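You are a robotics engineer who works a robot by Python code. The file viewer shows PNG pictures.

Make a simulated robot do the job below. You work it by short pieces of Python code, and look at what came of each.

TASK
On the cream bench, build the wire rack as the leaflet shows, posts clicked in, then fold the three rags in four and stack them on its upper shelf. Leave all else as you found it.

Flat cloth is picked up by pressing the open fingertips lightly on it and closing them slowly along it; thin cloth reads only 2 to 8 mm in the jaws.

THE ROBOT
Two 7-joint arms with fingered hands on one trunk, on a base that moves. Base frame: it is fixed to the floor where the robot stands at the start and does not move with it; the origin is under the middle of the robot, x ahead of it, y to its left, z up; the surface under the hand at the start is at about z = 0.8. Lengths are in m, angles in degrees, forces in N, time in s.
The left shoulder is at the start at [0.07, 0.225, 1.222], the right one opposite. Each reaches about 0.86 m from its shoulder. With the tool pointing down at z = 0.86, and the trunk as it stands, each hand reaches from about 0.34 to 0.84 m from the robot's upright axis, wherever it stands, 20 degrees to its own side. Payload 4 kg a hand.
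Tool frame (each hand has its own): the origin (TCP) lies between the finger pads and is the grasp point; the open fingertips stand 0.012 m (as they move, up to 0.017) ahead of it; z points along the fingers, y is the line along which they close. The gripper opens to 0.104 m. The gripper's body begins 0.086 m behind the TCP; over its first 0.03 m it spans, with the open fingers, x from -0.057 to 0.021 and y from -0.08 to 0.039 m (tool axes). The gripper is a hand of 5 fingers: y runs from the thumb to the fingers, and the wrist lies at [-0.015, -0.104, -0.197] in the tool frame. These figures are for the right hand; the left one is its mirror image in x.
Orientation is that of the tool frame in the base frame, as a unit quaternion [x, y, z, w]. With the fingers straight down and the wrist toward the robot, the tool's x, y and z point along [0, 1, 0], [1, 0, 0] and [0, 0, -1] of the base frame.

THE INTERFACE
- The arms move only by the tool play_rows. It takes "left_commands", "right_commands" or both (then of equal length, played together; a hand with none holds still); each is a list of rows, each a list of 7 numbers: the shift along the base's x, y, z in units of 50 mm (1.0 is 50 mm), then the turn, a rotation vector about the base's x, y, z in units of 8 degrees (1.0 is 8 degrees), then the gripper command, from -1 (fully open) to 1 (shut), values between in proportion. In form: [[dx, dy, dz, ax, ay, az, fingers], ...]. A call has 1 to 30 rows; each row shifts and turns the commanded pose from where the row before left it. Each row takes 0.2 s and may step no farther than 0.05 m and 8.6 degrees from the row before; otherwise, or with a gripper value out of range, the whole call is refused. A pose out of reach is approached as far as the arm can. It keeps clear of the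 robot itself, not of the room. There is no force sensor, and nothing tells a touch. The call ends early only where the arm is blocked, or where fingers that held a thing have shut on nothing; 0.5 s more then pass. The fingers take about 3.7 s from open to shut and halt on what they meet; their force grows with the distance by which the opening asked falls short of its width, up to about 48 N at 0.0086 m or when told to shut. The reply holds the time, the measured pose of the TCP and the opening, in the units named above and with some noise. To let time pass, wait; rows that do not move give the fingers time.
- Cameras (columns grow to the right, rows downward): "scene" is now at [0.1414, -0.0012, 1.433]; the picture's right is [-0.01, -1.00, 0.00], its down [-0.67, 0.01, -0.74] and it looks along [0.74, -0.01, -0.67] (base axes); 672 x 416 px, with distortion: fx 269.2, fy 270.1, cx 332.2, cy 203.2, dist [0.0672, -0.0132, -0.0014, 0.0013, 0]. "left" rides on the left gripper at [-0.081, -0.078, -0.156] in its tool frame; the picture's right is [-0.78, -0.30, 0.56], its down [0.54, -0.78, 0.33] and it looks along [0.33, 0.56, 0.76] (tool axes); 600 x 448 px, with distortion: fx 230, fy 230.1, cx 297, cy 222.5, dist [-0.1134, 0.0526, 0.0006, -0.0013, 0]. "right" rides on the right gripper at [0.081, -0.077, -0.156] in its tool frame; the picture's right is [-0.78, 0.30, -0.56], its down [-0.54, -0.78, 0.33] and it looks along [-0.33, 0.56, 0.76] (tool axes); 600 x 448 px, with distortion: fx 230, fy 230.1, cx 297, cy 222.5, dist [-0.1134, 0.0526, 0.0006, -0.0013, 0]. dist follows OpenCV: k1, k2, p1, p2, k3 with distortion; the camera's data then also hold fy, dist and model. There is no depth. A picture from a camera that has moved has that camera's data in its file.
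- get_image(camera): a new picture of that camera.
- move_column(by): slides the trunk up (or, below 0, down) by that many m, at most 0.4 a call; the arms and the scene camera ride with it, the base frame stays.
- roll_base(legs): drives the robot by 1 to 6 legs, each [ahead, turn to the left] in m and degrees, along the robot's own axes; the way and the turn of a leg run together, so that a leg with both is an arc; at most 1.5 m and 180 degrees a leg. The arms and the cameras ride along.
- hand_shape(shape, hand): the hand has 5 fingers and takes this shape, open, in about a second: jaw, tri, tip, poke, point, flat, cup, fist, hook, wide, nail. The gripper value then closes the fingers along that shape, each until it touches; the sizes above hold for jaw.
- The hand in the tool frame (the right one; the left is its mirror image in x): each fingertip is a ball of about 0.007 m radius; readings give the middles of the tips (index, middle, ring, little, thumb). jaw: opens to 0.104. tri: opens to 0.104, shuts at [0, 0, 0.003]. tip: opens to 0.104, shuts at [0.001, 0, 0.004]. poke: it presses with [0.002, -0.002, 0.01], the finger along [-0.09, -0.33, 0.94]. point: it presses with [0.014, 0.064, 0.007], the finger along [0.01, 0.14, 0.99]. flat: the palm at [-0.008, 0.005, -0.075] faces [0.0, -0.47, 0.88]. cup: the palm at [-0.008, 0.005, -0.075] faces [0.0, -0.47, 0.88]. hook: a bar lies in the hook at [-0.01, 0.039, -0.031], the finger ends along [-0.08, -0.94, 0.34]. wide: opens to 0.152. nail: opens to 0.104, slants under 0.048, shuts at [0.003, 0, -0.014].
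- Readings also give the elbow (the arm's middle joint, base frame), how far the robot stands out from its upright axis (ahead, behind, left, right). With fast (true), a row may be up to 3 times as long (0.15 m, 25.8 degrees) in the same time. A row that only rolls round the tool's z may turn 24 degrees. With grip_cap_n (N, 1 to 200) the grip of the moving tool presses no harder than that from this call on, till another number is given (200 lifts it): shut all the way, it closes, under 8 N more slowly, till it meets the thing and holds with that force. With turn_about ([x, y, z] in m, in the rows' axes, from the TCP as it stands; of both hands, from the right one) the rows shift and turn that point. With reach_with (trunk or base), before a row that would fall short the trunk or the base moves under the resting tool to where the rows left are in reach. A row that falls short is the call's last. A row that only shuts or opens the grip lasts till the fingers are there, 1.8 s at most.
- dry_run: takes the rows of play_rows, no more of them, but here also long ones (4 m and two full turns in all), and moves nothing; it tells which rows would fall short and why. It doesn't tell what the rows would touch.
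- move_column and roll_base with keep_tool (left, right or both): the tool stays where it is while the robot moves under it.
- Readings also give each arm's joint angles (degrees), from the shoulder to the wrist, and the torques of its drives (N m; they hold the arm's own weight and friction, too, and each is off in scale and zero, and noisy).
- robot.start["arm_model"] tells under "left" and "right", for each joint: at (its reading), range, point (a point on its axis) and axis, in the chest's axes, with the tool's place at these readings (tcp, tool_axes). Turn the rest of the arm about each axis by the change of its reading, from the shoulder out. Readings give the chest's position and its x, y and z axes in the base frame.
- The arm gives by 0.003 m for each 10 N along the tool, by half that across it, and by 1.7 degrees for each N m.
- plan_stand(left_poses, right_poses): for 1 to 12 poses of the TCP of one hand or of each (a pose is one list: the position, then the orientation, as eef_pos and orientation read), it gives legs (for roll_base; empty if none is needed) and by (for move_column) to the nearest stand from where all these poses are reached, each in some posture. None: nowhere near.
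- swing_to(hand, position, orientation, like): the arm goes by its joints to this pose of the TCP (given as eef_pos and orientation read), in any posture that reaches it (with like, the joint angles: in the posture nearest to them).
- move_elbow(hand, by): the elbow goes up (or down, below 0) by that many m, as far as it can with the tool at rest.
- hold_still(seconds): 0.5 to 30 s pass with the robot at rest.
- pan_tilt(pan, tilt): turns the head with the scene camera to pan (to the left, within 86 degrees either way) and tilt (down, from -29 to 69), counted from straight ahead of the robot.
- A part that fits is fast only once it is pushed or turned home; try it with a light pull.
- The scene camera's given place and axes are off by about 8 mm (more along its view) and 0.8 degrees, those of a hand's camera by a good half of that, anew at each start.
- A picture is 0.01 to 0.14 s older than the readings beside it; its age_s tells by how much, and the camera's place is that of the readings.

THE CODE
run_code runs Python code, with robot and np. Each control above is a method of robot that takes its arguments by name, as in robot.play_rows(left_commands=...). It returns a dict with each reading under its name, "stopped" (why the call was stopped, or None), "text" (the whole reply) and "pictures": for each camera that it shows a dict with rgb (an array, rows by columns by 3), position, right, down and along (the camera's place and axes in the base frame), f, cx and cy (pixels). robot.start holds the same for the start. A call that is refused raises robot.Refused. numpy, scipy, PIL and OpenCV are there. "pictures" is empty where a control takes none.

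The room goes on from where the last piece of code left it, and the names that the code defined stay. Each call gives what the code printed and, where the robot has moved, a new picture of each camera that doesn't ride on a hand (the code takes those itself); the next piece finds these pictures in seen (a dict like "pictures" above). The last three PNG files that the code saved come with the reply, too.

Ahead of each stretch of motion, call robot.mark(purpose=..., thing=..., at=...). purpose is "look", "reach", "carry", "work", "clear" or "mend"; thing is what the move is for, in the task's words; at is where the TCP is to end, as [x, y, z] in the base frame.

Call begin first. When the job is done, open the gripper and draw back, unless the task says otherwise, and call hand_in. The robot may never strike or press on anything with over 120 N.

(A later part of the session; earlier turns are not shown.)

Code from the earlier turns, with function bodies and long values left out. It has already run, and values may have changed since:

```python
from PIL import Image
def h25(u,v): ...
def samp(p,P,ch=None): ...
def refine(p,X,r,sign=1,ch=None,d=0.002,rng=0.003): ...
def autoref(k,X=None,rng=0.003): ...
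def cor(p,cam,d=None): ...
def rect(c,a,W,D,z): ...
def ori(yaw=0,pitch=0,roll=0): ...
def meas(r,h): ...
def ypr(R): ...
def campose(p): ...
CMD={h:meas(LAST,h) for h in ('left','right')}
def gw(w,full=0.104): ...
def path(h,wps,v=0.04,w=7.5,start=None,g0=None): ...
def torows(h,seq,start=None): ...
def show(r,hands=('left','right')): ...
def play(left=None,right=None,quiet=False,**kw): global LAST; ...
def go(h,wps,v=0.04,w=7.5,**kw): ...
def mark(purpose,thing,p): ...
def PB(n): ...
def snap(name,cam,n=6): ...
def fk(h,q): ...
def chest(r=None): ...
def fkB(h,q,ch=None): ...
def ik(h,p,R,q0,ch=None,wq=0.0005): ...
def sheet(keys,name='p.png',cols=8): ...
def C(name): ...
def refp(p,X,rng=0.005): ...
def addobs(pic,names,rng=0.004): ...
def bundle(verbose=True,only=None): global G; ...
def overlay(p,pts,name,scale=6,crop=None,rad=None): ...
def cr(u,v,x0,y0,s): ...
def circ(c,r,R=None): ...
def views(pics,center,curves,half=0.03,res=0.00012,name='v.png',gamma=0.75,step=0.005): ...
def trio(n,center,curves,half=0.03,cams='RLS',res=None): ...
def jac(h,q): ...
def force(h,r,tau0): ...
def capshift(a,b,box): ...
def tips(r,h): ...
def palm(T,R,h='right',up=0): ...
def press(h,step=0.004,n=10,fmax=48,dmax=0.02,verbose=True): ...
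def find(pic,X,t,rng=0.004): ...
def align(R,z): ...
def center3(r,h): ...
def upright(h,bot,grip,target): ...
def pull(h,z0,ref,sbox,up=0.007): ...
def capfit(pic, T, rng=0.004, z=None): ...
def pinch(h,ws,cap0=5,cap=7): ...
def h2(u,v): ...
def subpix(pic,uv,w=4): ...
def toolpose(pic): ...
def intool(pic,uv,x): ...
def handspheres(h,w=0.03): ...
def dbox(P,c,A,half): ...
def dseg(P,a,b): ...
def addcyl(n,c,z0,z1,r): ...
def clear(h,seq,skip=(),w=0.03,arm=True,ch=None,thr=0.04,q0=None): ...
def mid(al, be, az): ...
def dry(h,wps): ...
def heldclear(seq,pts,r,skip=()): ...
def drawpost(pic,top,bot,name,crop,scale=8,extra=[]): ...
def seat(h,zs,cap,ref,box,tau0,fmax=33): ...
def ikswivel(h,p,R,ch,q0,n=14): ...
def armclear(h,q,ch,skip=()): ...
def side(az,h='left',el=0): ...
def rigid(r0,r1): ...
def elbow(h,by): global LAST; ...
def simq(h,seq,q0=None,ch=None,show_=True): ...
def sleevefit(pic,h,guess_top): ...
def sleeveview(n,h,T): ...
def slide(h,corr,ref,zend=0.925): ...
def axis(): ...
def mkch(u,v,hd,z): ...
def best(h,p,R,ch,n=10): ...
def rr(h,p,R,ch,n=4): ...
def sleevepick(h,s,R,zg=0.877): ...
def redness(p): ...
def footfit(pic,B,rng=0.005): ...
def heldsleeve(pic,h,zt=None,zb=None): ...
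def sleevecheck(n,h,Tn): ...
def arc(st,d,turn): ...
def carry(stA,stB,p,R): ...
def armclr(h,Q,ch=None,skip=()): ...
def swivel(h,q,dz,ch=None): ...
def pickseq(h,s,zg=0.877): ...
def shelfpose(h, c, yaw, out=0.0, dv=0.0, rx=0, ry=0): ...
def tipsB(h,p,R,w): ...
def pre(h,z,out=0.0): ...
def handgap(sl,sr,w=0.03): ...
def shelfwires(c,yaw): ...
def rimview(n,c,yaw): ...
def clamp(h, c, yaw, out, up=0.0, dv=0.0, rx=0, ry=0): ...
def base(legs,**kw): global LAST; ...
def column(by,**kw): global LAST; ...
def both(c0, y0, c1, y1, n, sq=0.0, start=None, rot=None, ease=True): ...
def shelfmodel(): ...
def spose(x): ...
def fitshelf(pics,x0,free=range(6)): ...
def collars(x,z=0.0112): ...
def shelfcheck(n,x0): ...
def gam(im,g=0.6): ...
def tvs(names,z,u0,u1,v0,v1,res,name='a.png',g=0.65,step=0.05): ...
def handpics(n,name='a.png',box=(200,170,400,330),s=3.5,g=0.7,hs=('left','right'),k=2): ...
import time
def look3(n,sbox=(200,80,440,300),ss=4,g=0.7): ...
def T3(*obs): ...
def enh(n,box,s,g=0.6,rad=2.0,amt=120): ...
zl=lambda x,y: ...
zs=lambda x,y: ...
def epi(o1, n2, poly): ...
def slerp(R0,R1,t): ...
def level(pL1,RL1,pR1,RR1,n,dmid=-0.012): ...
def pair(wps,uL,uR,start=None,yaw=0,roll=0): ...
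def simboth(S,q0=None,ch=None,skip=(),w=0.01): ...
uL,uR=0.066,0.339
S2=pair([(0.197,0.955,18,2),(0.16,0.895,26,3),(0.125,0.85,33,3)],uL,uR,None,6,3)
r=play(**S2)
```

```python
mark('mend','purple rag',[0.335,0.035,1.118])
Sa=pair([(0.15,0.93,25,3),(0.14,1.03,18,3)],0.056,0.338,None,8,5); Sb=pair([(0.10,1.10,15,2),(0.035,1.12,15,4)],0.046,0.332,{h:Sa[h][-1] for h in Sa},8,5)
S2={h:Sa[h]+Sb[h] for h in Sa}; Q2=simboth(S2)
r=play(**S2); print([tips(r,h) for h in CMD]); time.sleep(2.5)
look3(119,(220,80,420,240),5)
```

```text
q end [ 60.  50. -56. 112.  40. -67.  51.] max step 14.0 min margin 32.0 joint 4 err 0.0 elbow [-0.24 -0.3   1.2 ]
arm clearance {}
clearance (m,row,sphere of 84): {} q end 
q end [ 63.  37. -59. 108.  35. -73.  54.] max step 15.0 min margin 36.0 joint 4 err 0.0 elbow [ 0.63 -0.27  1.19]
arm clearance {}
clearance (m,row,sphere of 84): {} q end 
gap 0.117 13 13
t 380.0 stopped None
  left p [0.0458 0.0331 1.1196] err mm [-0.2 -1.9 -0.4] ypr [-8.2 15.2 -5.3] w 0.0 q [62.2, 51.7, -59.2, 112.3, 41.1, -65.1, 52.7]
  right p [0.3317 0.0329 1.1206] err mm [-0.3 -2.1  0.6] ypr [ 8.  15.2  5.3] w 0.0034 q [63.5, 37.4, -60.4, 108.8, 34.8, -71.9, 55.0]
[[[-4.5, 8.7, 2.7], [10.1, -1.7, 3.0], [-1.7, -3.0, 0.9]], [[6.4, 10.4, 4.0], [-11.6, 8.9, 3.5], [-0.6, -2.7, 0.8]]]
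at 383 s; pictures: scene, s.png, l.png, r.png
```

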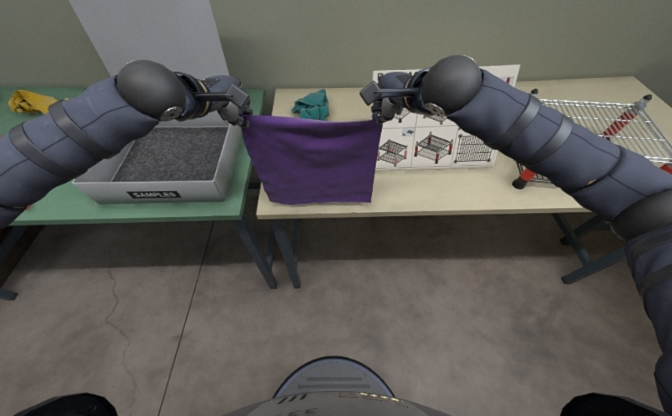

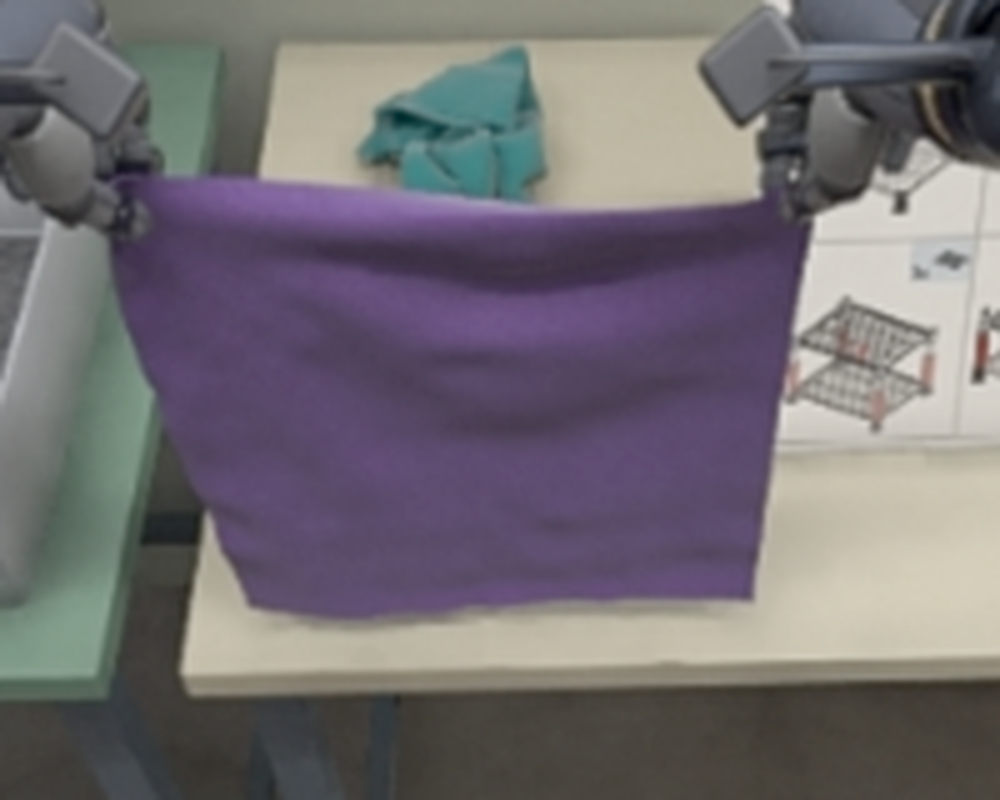

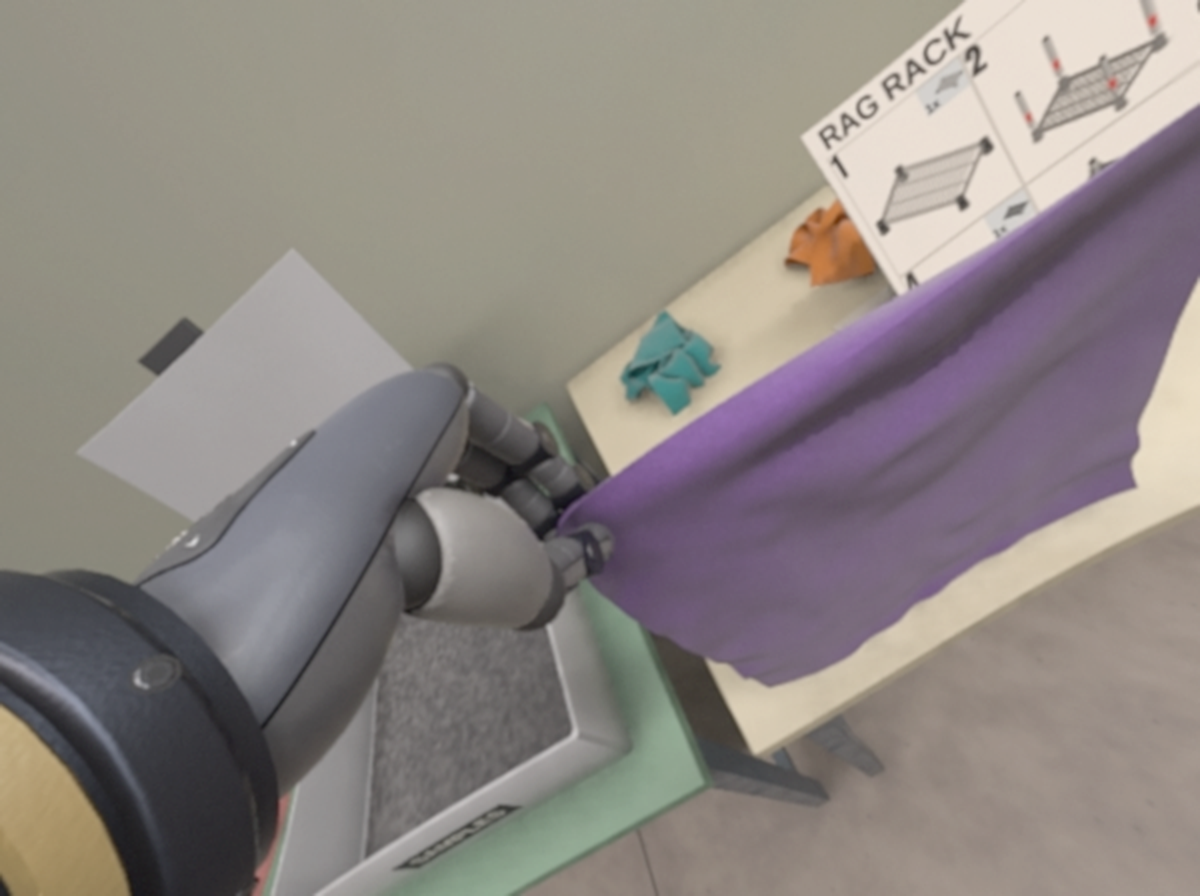

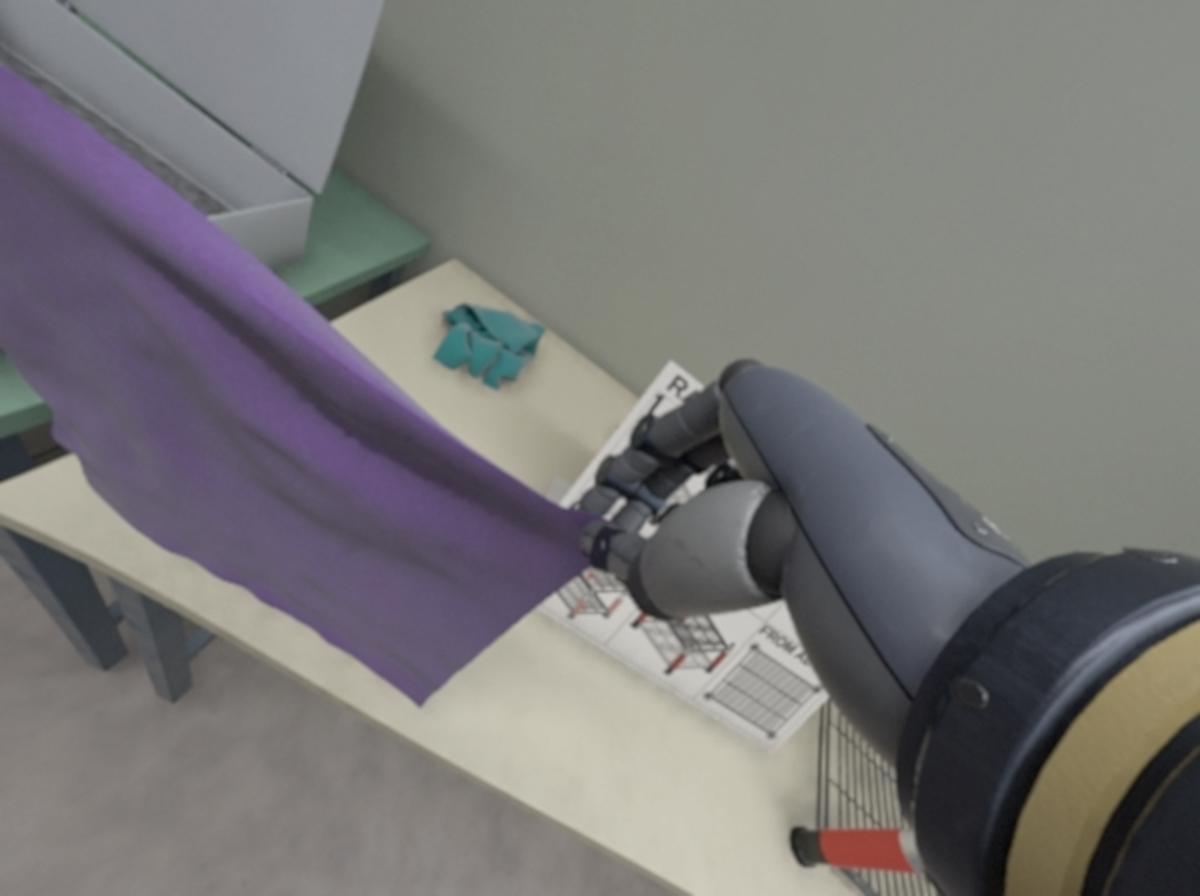

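```python
uL,uR=0.046,0.335
S2=pair([(-0.035,1.11,15,2),(-0.035,1.07,15,2),(0.07,1.075,15,4),(0.135,1.015,15,3),(0.193,0.957,18,3)],uL,uR,None,8,3); Q2=simboth(S2)
mark('work','purple rag',[uR,0.193,0.957])
r=play(**S2); print([tips(r,h) for h in CMD]); time.sleep(1)
look3(120,(220,100,420,260),5)
tvs(['S120','L120','R120'],0.803,-0.02,0.40,-0.04,0.26,0.0008,'r.png')
```

```text
q end [ 59.  28. -67.  60.  34. -33.  40.] max step 9.0 min margin 17.0 joint 4 err 0.0 elbow [-0.14 -0.24  1.16]
arm clearance {}
clearance (m,row,sphere of 84): {} q end 
q end [ 61.  17. -67.  54.  29. -35.  42.] max step 9.0 min margin 21.0 joint 4 err 0.0 elbow [ 0.53 -0.23  1.15]
arm clearance {}
clearance (m,row,sphere of 84): {'leaflet': (0.0327, 13, 36)} q end 
gap 0.124 14 14
t 386.6 stopped None
  left p [0.0468 0.1928 0.9552] err mm [ 0.8 -0.2 -1.8] ypr [-8.7 18.  -3. ] w 0.0 q [59.0, 28.5, -66.6, 60.8, 34.5, -32.6, 38.6]
  right p [0.335  0.1918 0.9566] err mm [-0.  -1.2 -0.4] ypr [ 8.  17.9  2.9] w 0.0034 q [60.9, 17.5, -68.0, 55.6, 28.7, -35.2, 43.2]
[[[-4.5, 8.7, 2.7], [10.1, -1.7, 3.0], [-1.7, -3.0, 0.9]], [[6.4, 10.4, 4.0], [-11.6, 8.9, 3.5], [-0.6, -2.7, 0.8]]]
at 387 s; pictures: scene, s.png, l.png, r.png
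```

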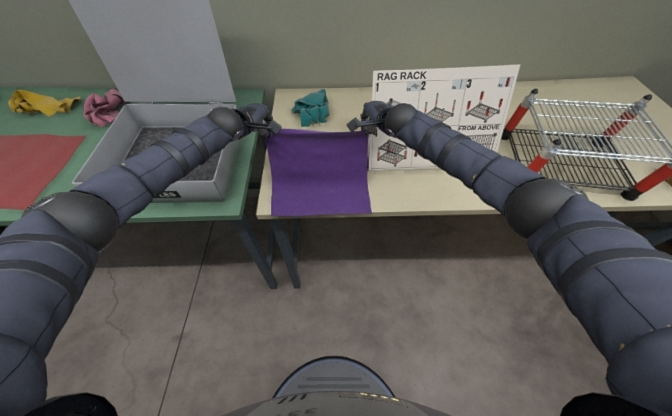

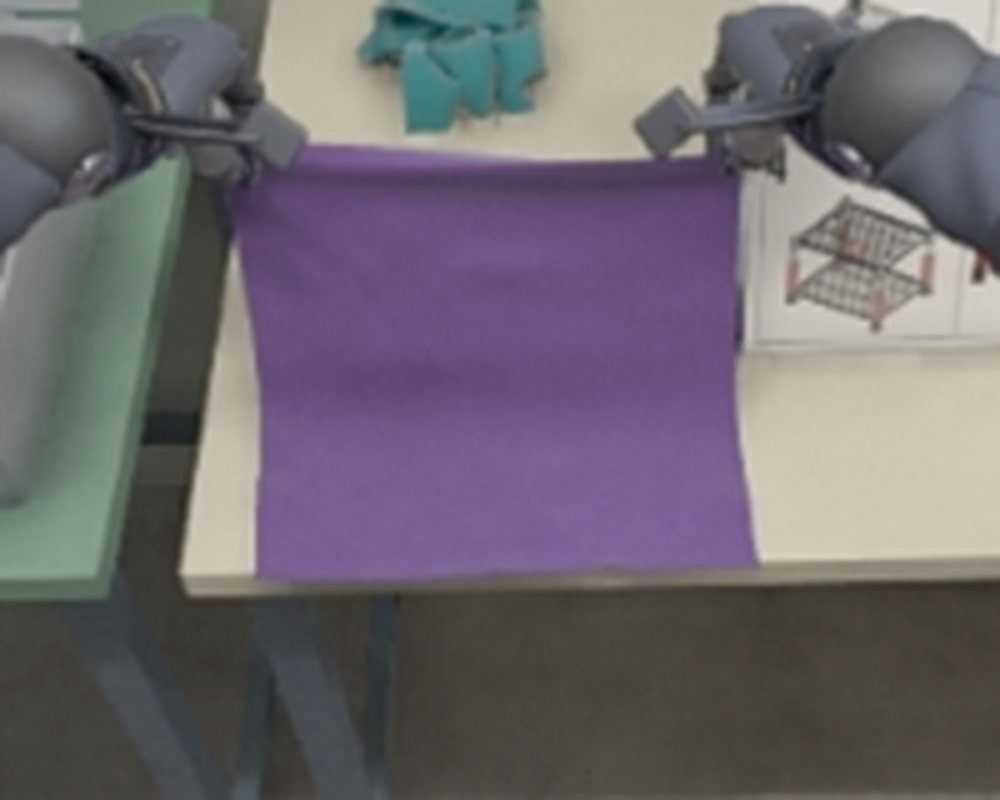

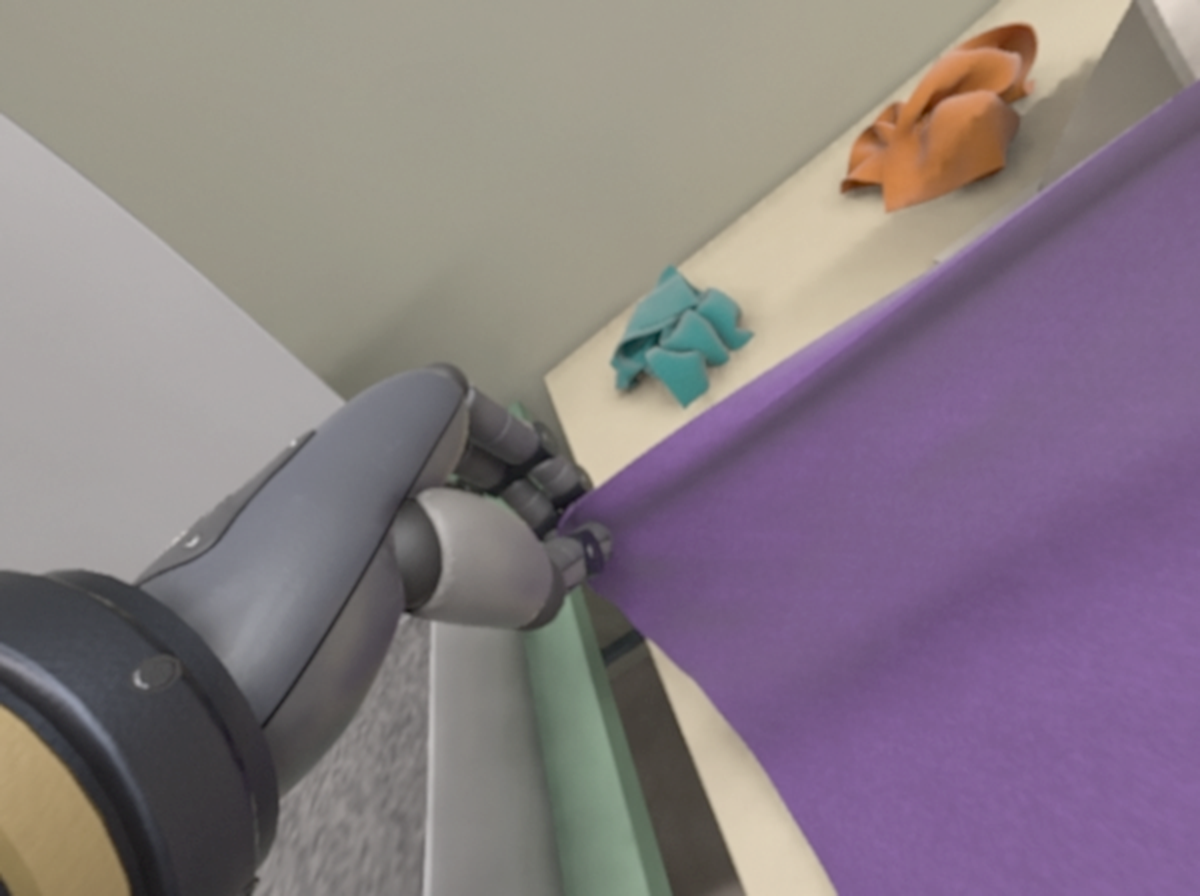

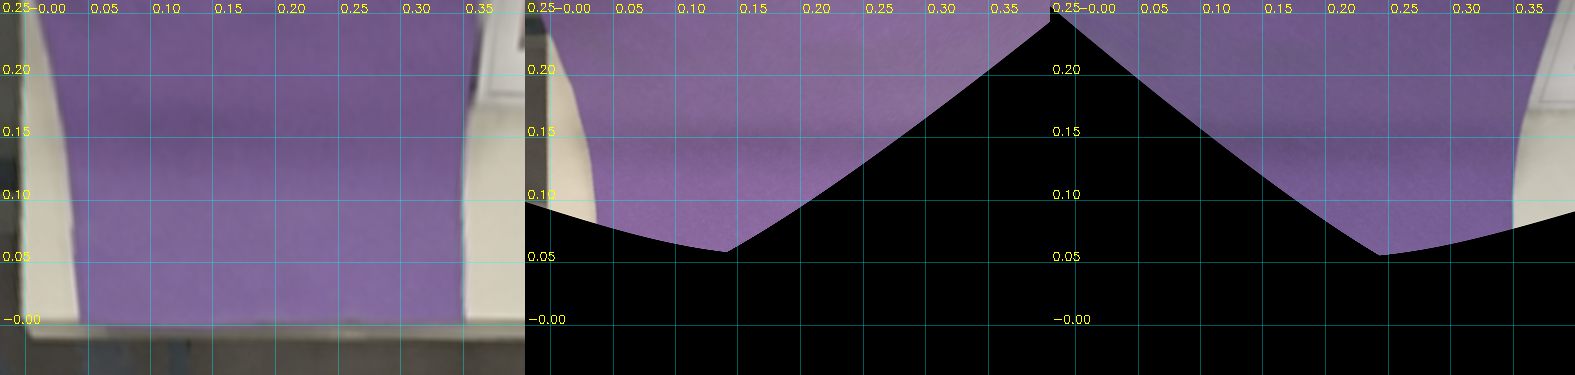

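```python
S2=pair([(0.197,0.988,18,2),(0.19,0.95,20,3)],uL,uR,None,8,3)
r=play(**S2); time.sleep(0.5)
look3(121,(220,100,420,260),5)
tvs(['S121','L121','R121'],0.803,-0.02,0.40,-0.04,0.26,0.0008,'r.png')
```

```text
t 388.5 stopped None
  left p [0.0465 0.1895 0.9493] err mm [ 0.5 -0.5 -0.7] ypr [-8.8 20.1 -2.7] w 0.0 q [56.4, 28.8, -64.5, 62.1, 29.4, -31.1, 41.1]
  right p [0.3349 0.1888 0.9498] err mm [-0.1 -1.2 -0.2] ypr [ 7.9 20.2  3.3] w 0.0034 q [58.3, 17.9, -66.2, 56.9, 23.3, -33.3, 45.9]
at 389 s; pictures: scene, s.png, l.png, r.png
```

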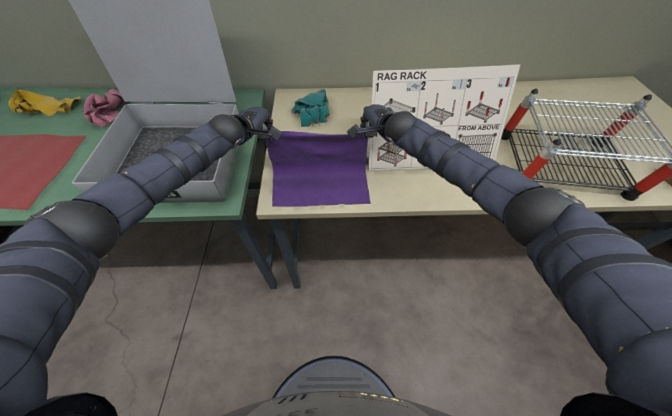

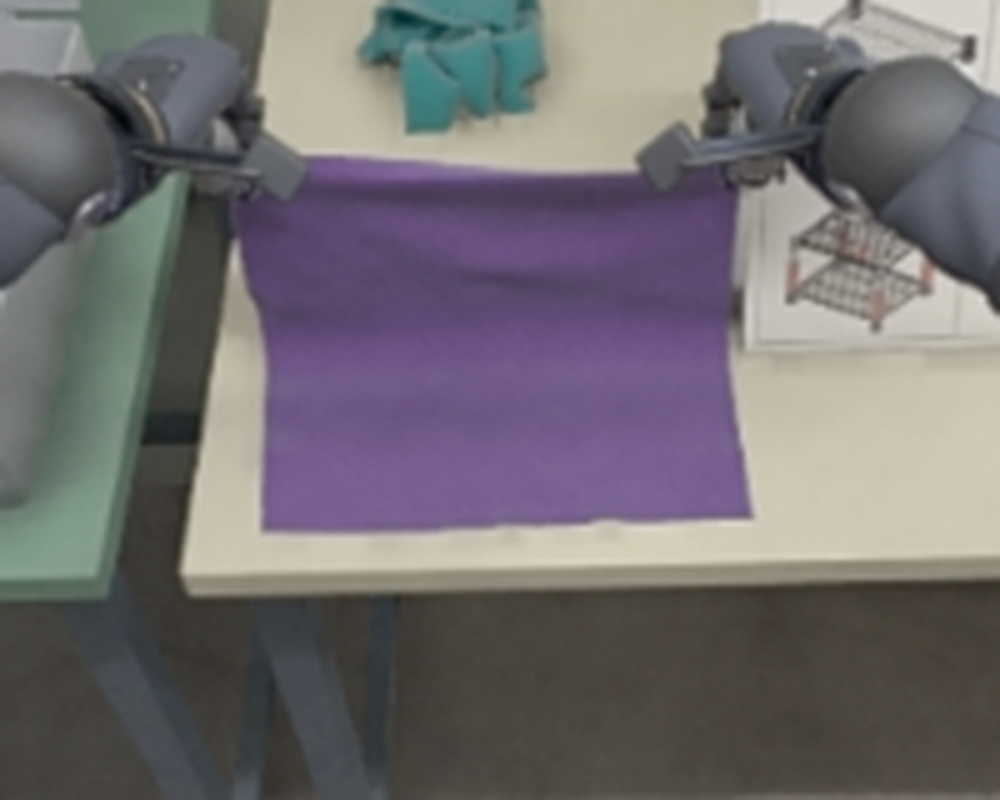

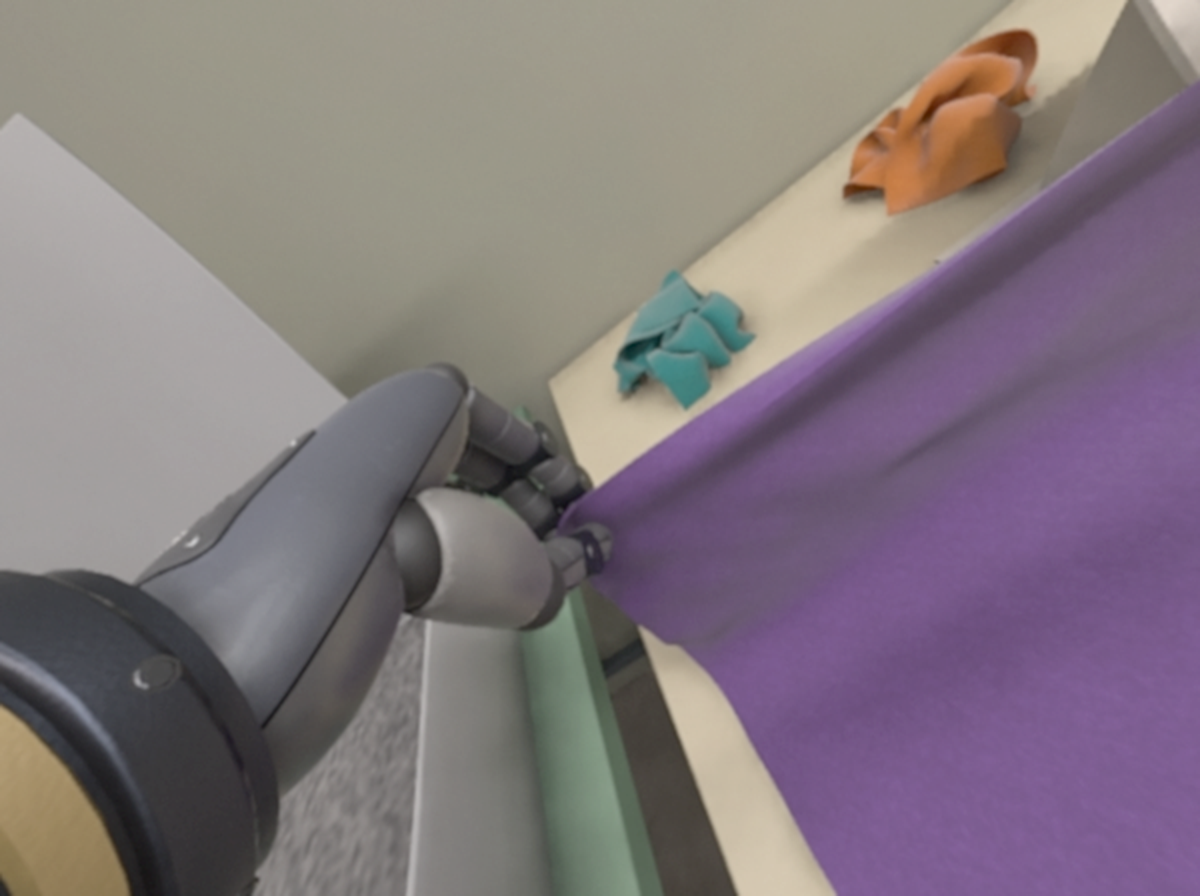

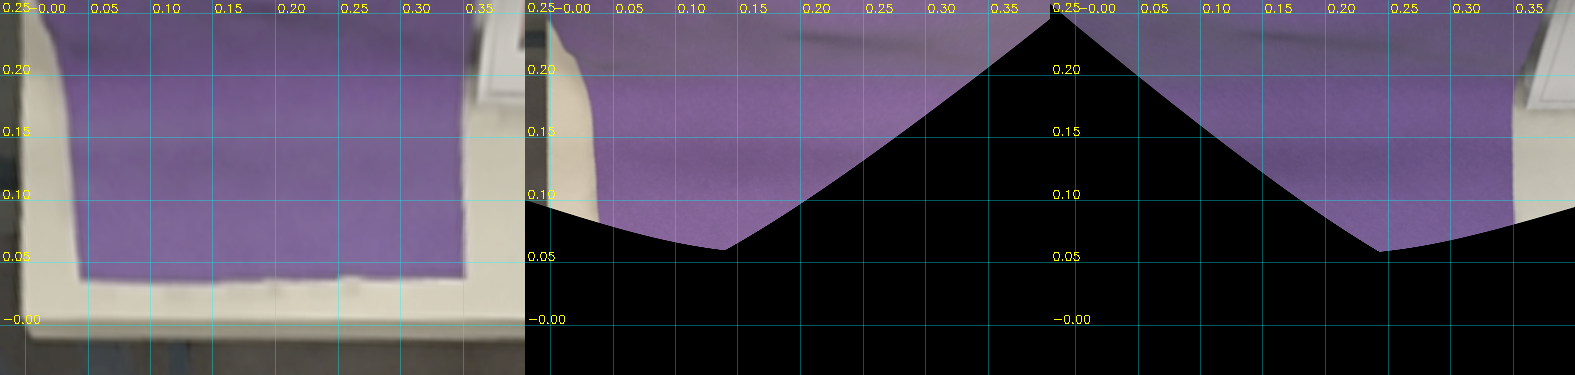

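```python
uL,uR=0.054,0.343
S2=pair([(0.155,0.937,24,2),(0.118,0.917,28,2),(0.078,0.878,33,2),(0.056,0.842,36,2)],uL,uR,None,6,3); Q2=simboth(S2)
mark('work','purple rag',[uR,0.047,0.82])
r=play(**S2); time.sleep(0.5)
look3(122,(240,140,400,240),6)
tvs(['S122','L122','R122'],0.803,-0.02,0.40,-0.04,0.26,0.0008,'r.png')
```

```text
q end [ 13.  24. -34.  81. -40. -20.  75.] max step 10.0 min margin 47.0 joint 2 err 0.0 elbow [-0.13 -0.41  1.01]
arm clearance {}
clearance (m,row,sphere of 84): {'bench': (0.0245, 7, 68)} q end 
q end [ 20.  21. -45.  78. -44. -26.  82.] max step 10.0 min margin 43.0 joint 2 err 0.0 elbow [ 0.55 -0.39  1.01]
arm clearance {}
clearance (m,row,sphere of 84): {'bench': (0.0245, 7, 68)} q end 
gap 0.119 8 8
t 391.0 stopped None
  left p [0.0546 0.0553 0.8413] err mm [ 0.6 -0.7 -0.7] ypr [-6.7 35.8 -2.5] w 0.0 q [15.0, 26.1, -37.9, 81.0, -41.2, -21.7, 79.0]
  right p [0.3431 0.0549 0.8419] err mm [ 0.1 -1.1 -0.1] ypr [ 5.9 36.3  3.2] w 0.0034 q [20.3, 21.1, -46.4, 77.7, -44.9, -26.2, 83.6]
at 391 s; pictures: scene, s.png, l.png, r.png
```

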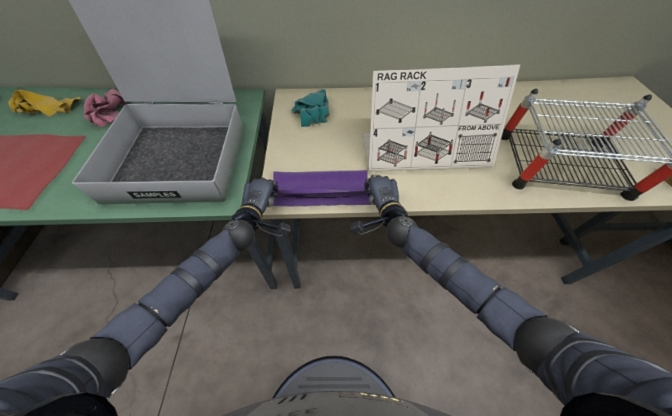

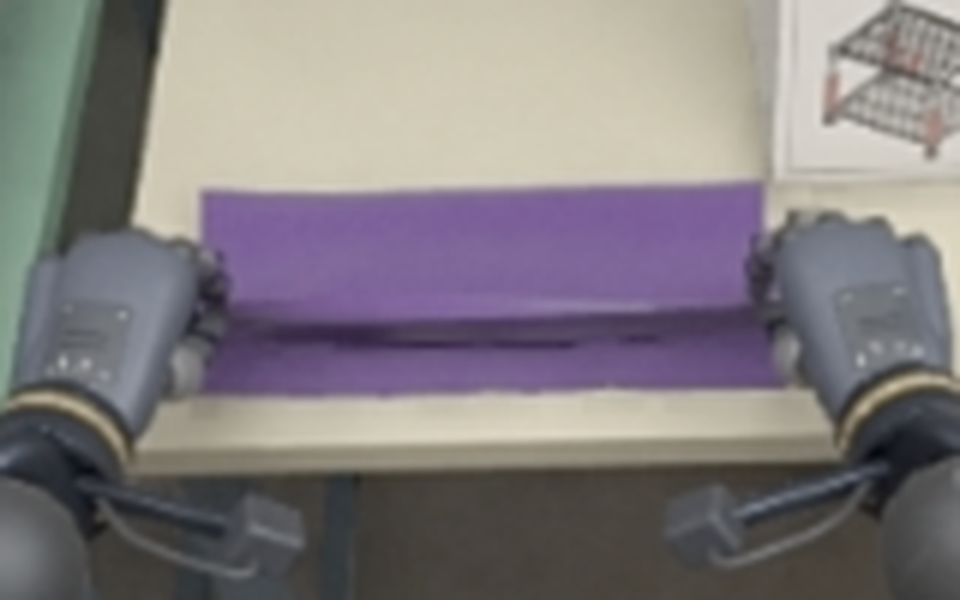

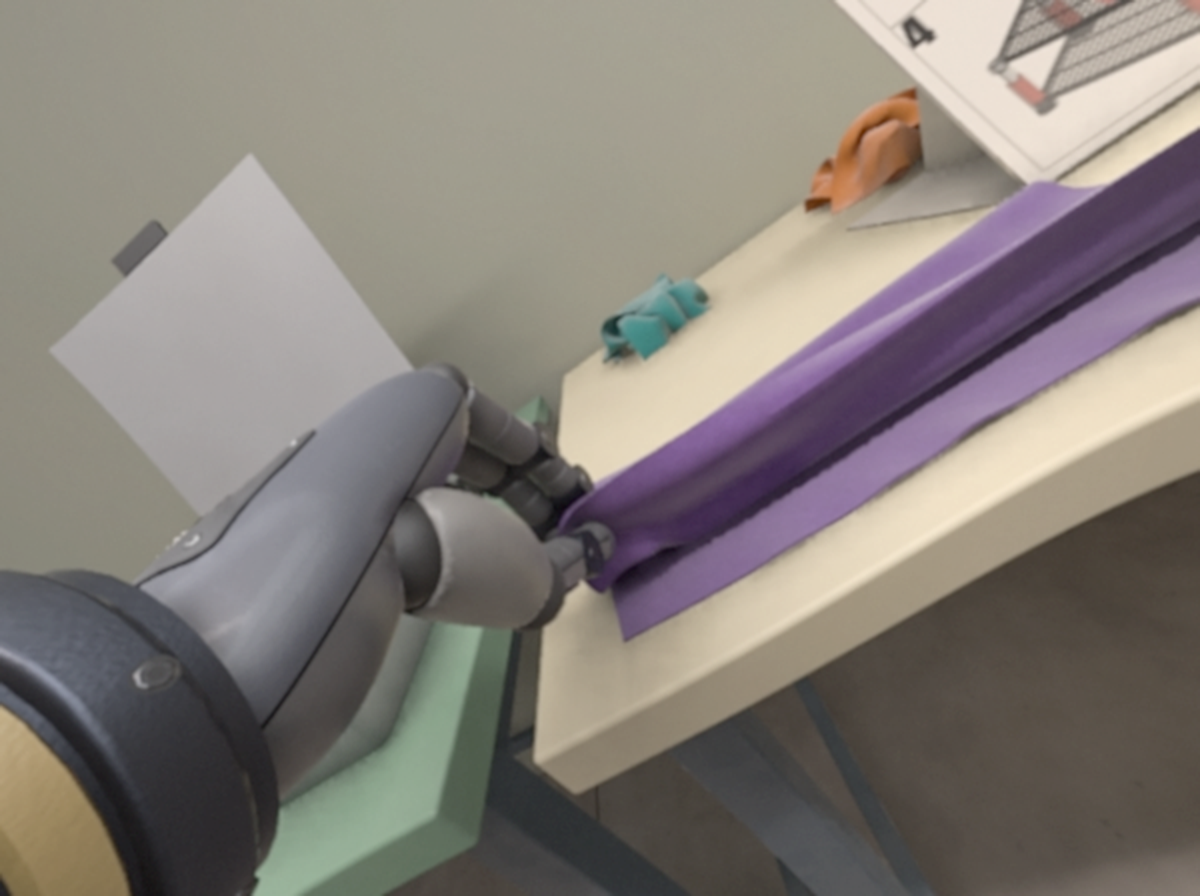

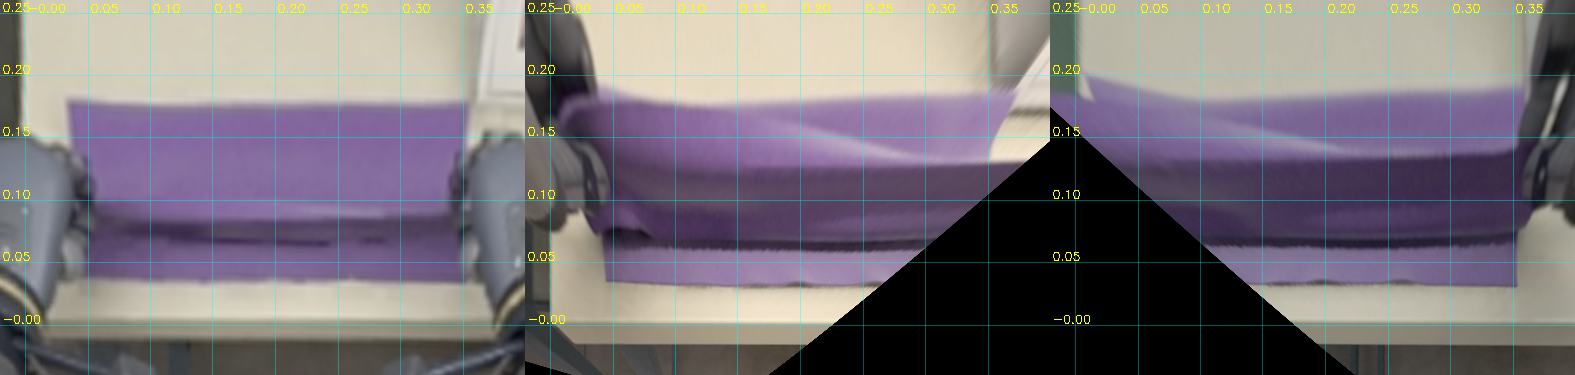

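```python
mark('mend','purple rag',[uR,0.05,0.825])
S2=pair([(0.10,0.897,30,2),(0.165,0.958,22,3),(0.192,0.943,22,2),(0.183,0.937,24,1),(0.125,0.88,30,4),(0.075,0.836,36,3)],uL,uR,None,6,3); Q2=simboth(S2)
r=play(**S2); time.sleep(0.5)
look3(123,(240,140,400,240),6)
tvs(['S123','L123','R123'],0.803,-0.02,0.40,-0.04,0.26,0.0008,'r.png')
```

```text
q end [ 15.  20. -30.  75. -38. -16.  69.] max step 16.0 min margin 43.0 joint 2 err 0.0 elbow [-0.1 -0.4  1. ]
arm clearance {}
clearance (m,row,sphere of 84): {'bench': (0.0185, 14, 68)} q end 
q end [ 20.  16. -40.  72. -45. -21.  78.] max step 17.0 min margin 39.0 joint 2 err 0.0 elbow [ 0.53 -0.39  1.01]
arm clearance {}
clearance (m,row,sphere of 84): {'leaflet': (0.0286, 6, 36), 'bench': (0.0185, 14, 68)} q end 
gap 0.118 15 15
t 394.5 stopped None
  left p [0.0551 0.0737 0.8352] err mm [ 1.1 -1.3 -0.8] ypr [-6.7 36.1 -2.9] w 0.0 q [16.2, 22.0, -33.9, 75.3, -41.8, -17.1, 76.0]
  right p [0.3435 0.0728 0.8366] err mm [ 0.5 -2.2  0.6] ypr [ 6.3 36.3  2.8] w 0.0034 q [21.4, 17.7, -42.8, 72.3, -45.8, -22.0, 81.3]
at 395 s; pictures: scene, s.png, l.png, r.png
```

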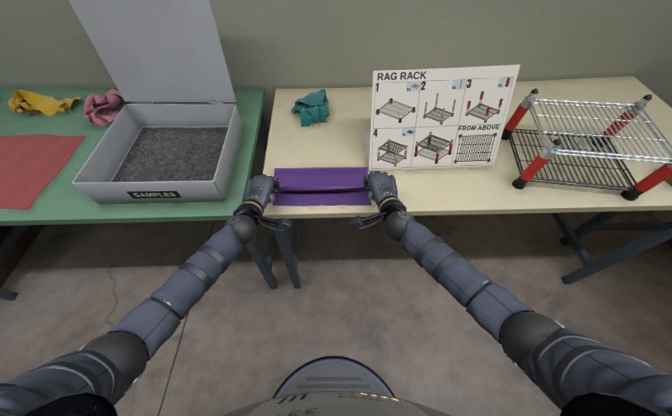

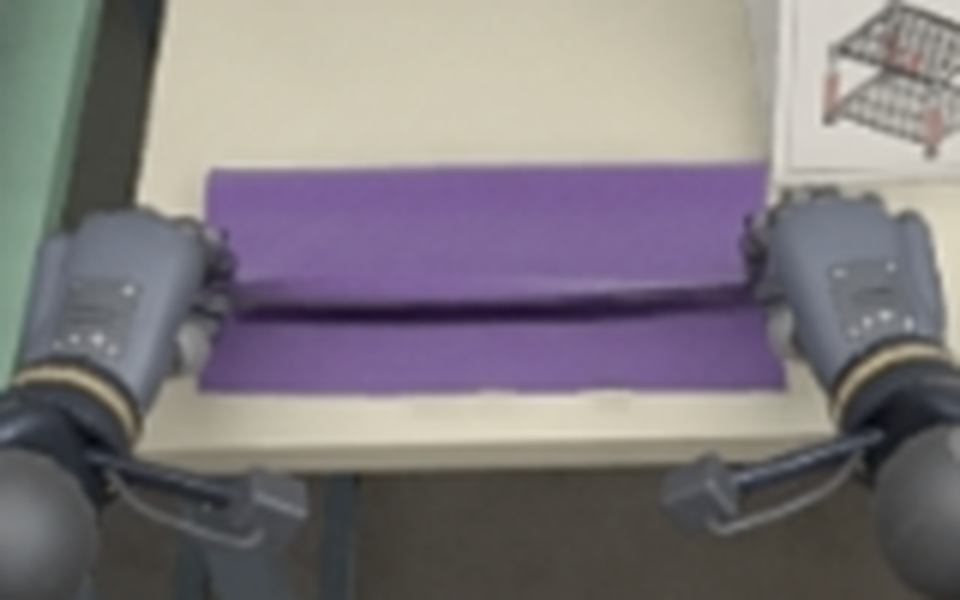

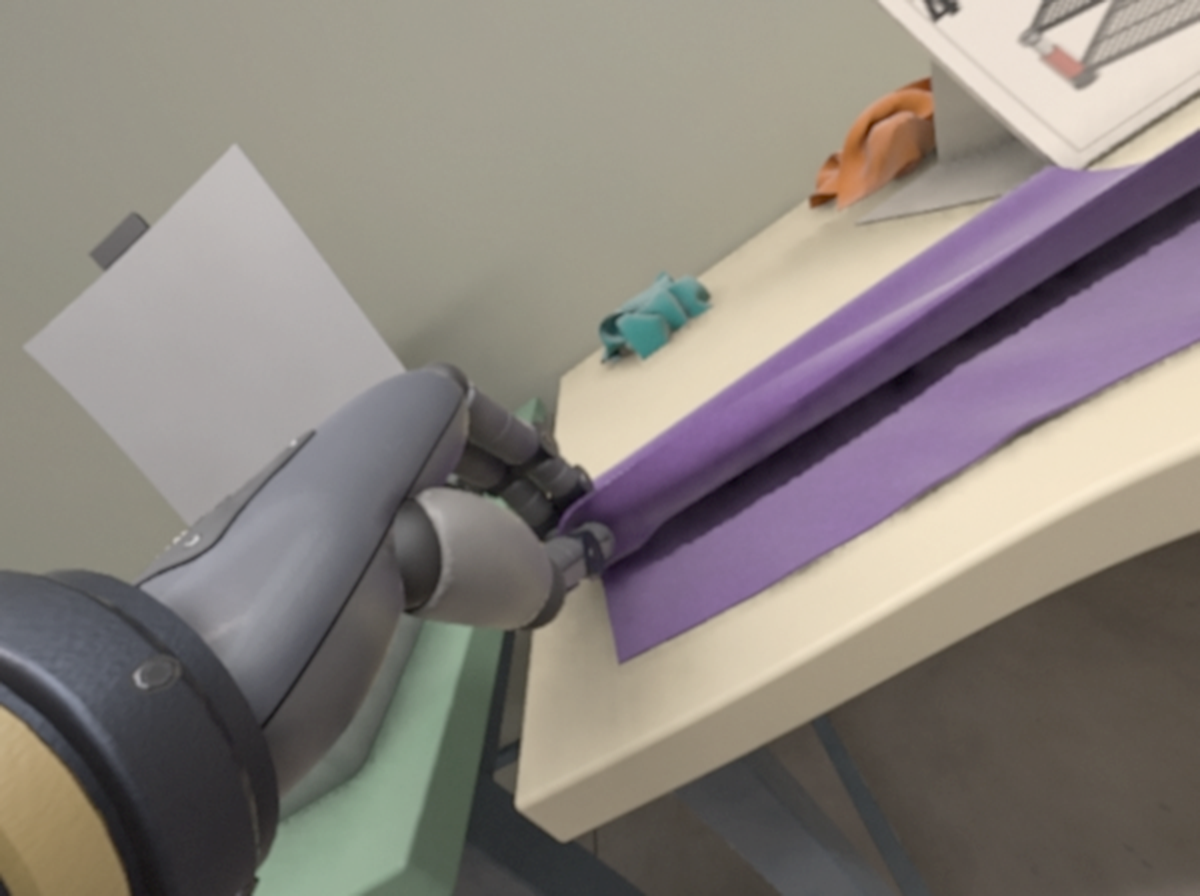

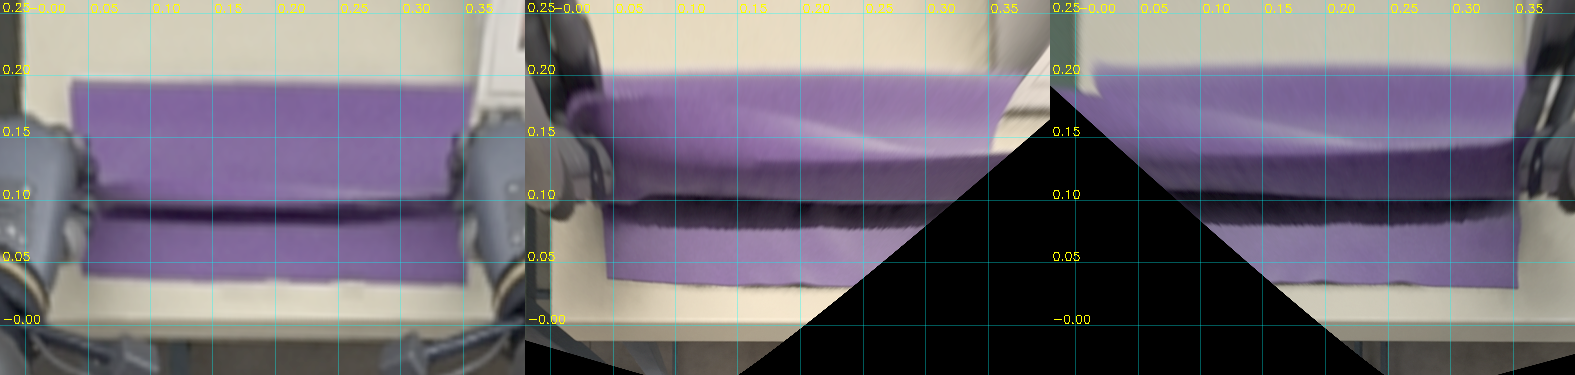

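```python
vv={'left':0.054,'right':0.046}; uu={'left':0.055,'right':0.344}
S2={}
for h,sg in (('left',-1),('right',1)):
    R=ori(sg*5,45,sg*2); p=np.array([uu[h],vv[h],0.822])
    S2[h]=path(h,[dict(p=p,R=R,n=3),dict(g=gw(0.016),n=1,gnow=True),dict(p=p+[0,-0.03,0.006],n=2),dict(p=p+[0,-0.05,0.05],g=gw(0.04),n=2)])
Q2=simboth(S2)
r=play(**{h:S2[h][:4] for h in S2},quiet=True); i1=handpics(124,box=(150,130,450,360),s=2.4)
mark('clear','purple rag',S2['right'][-1][0])
r=play(**{h:S2[h][4:] for h in S2}); time.sleep(0.5)
look3(125,(240,140,400,240),6); Image.fromarray(i1).save('l.png')
tvs(['S125','L125','R125'],0.803,-0.02,0.40,-0.04,0.26,0.0008,'r.png')
```

```text
q end [  2.  25. -30.  93. -67. -23.  94.] max step 27.0 min margin 36.0 joint 2 err 0.0 elbow [-0.13 -0.47  1.  ]
arm clearance {}
clearance (m,row,sphere of 84): {'bench': (0.0034, 3, 68)} q end 
q end [  8.  23. -42.  91. -66. -30.  94.] max step 15.0 min margin 38.0 joint 2 err 0.0 elbow [ 0.56 -0.46  1.  ]
arm clearance {}
clearance (m,row,sphere of 84): {'bench': (0.0034, 3, 68)} q end 
gap 0.114 8 8
t 398.8 stopped None
  left p [0.0557 0.0032 0.8714] err mm [ 0.7 -0.8 -0.6] ypr [-5.4 45.2 -1.9] w 0.0365 q [1.4, 24.7, -30.3, 92.6, -68.3, -23.1, 95.2]
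  right p [ 0.3448 -0.0055  0.8722] err mm [ 0.8 -1.5  0.2] ypr [ 5.2 45.4  2. ] w 0.0388 q [1.9, 16.4, -31.0, 91.4, -67.7, -21.9, 86.7]
at 399 s; pictures: scene, s.png, l.png, r.png
```

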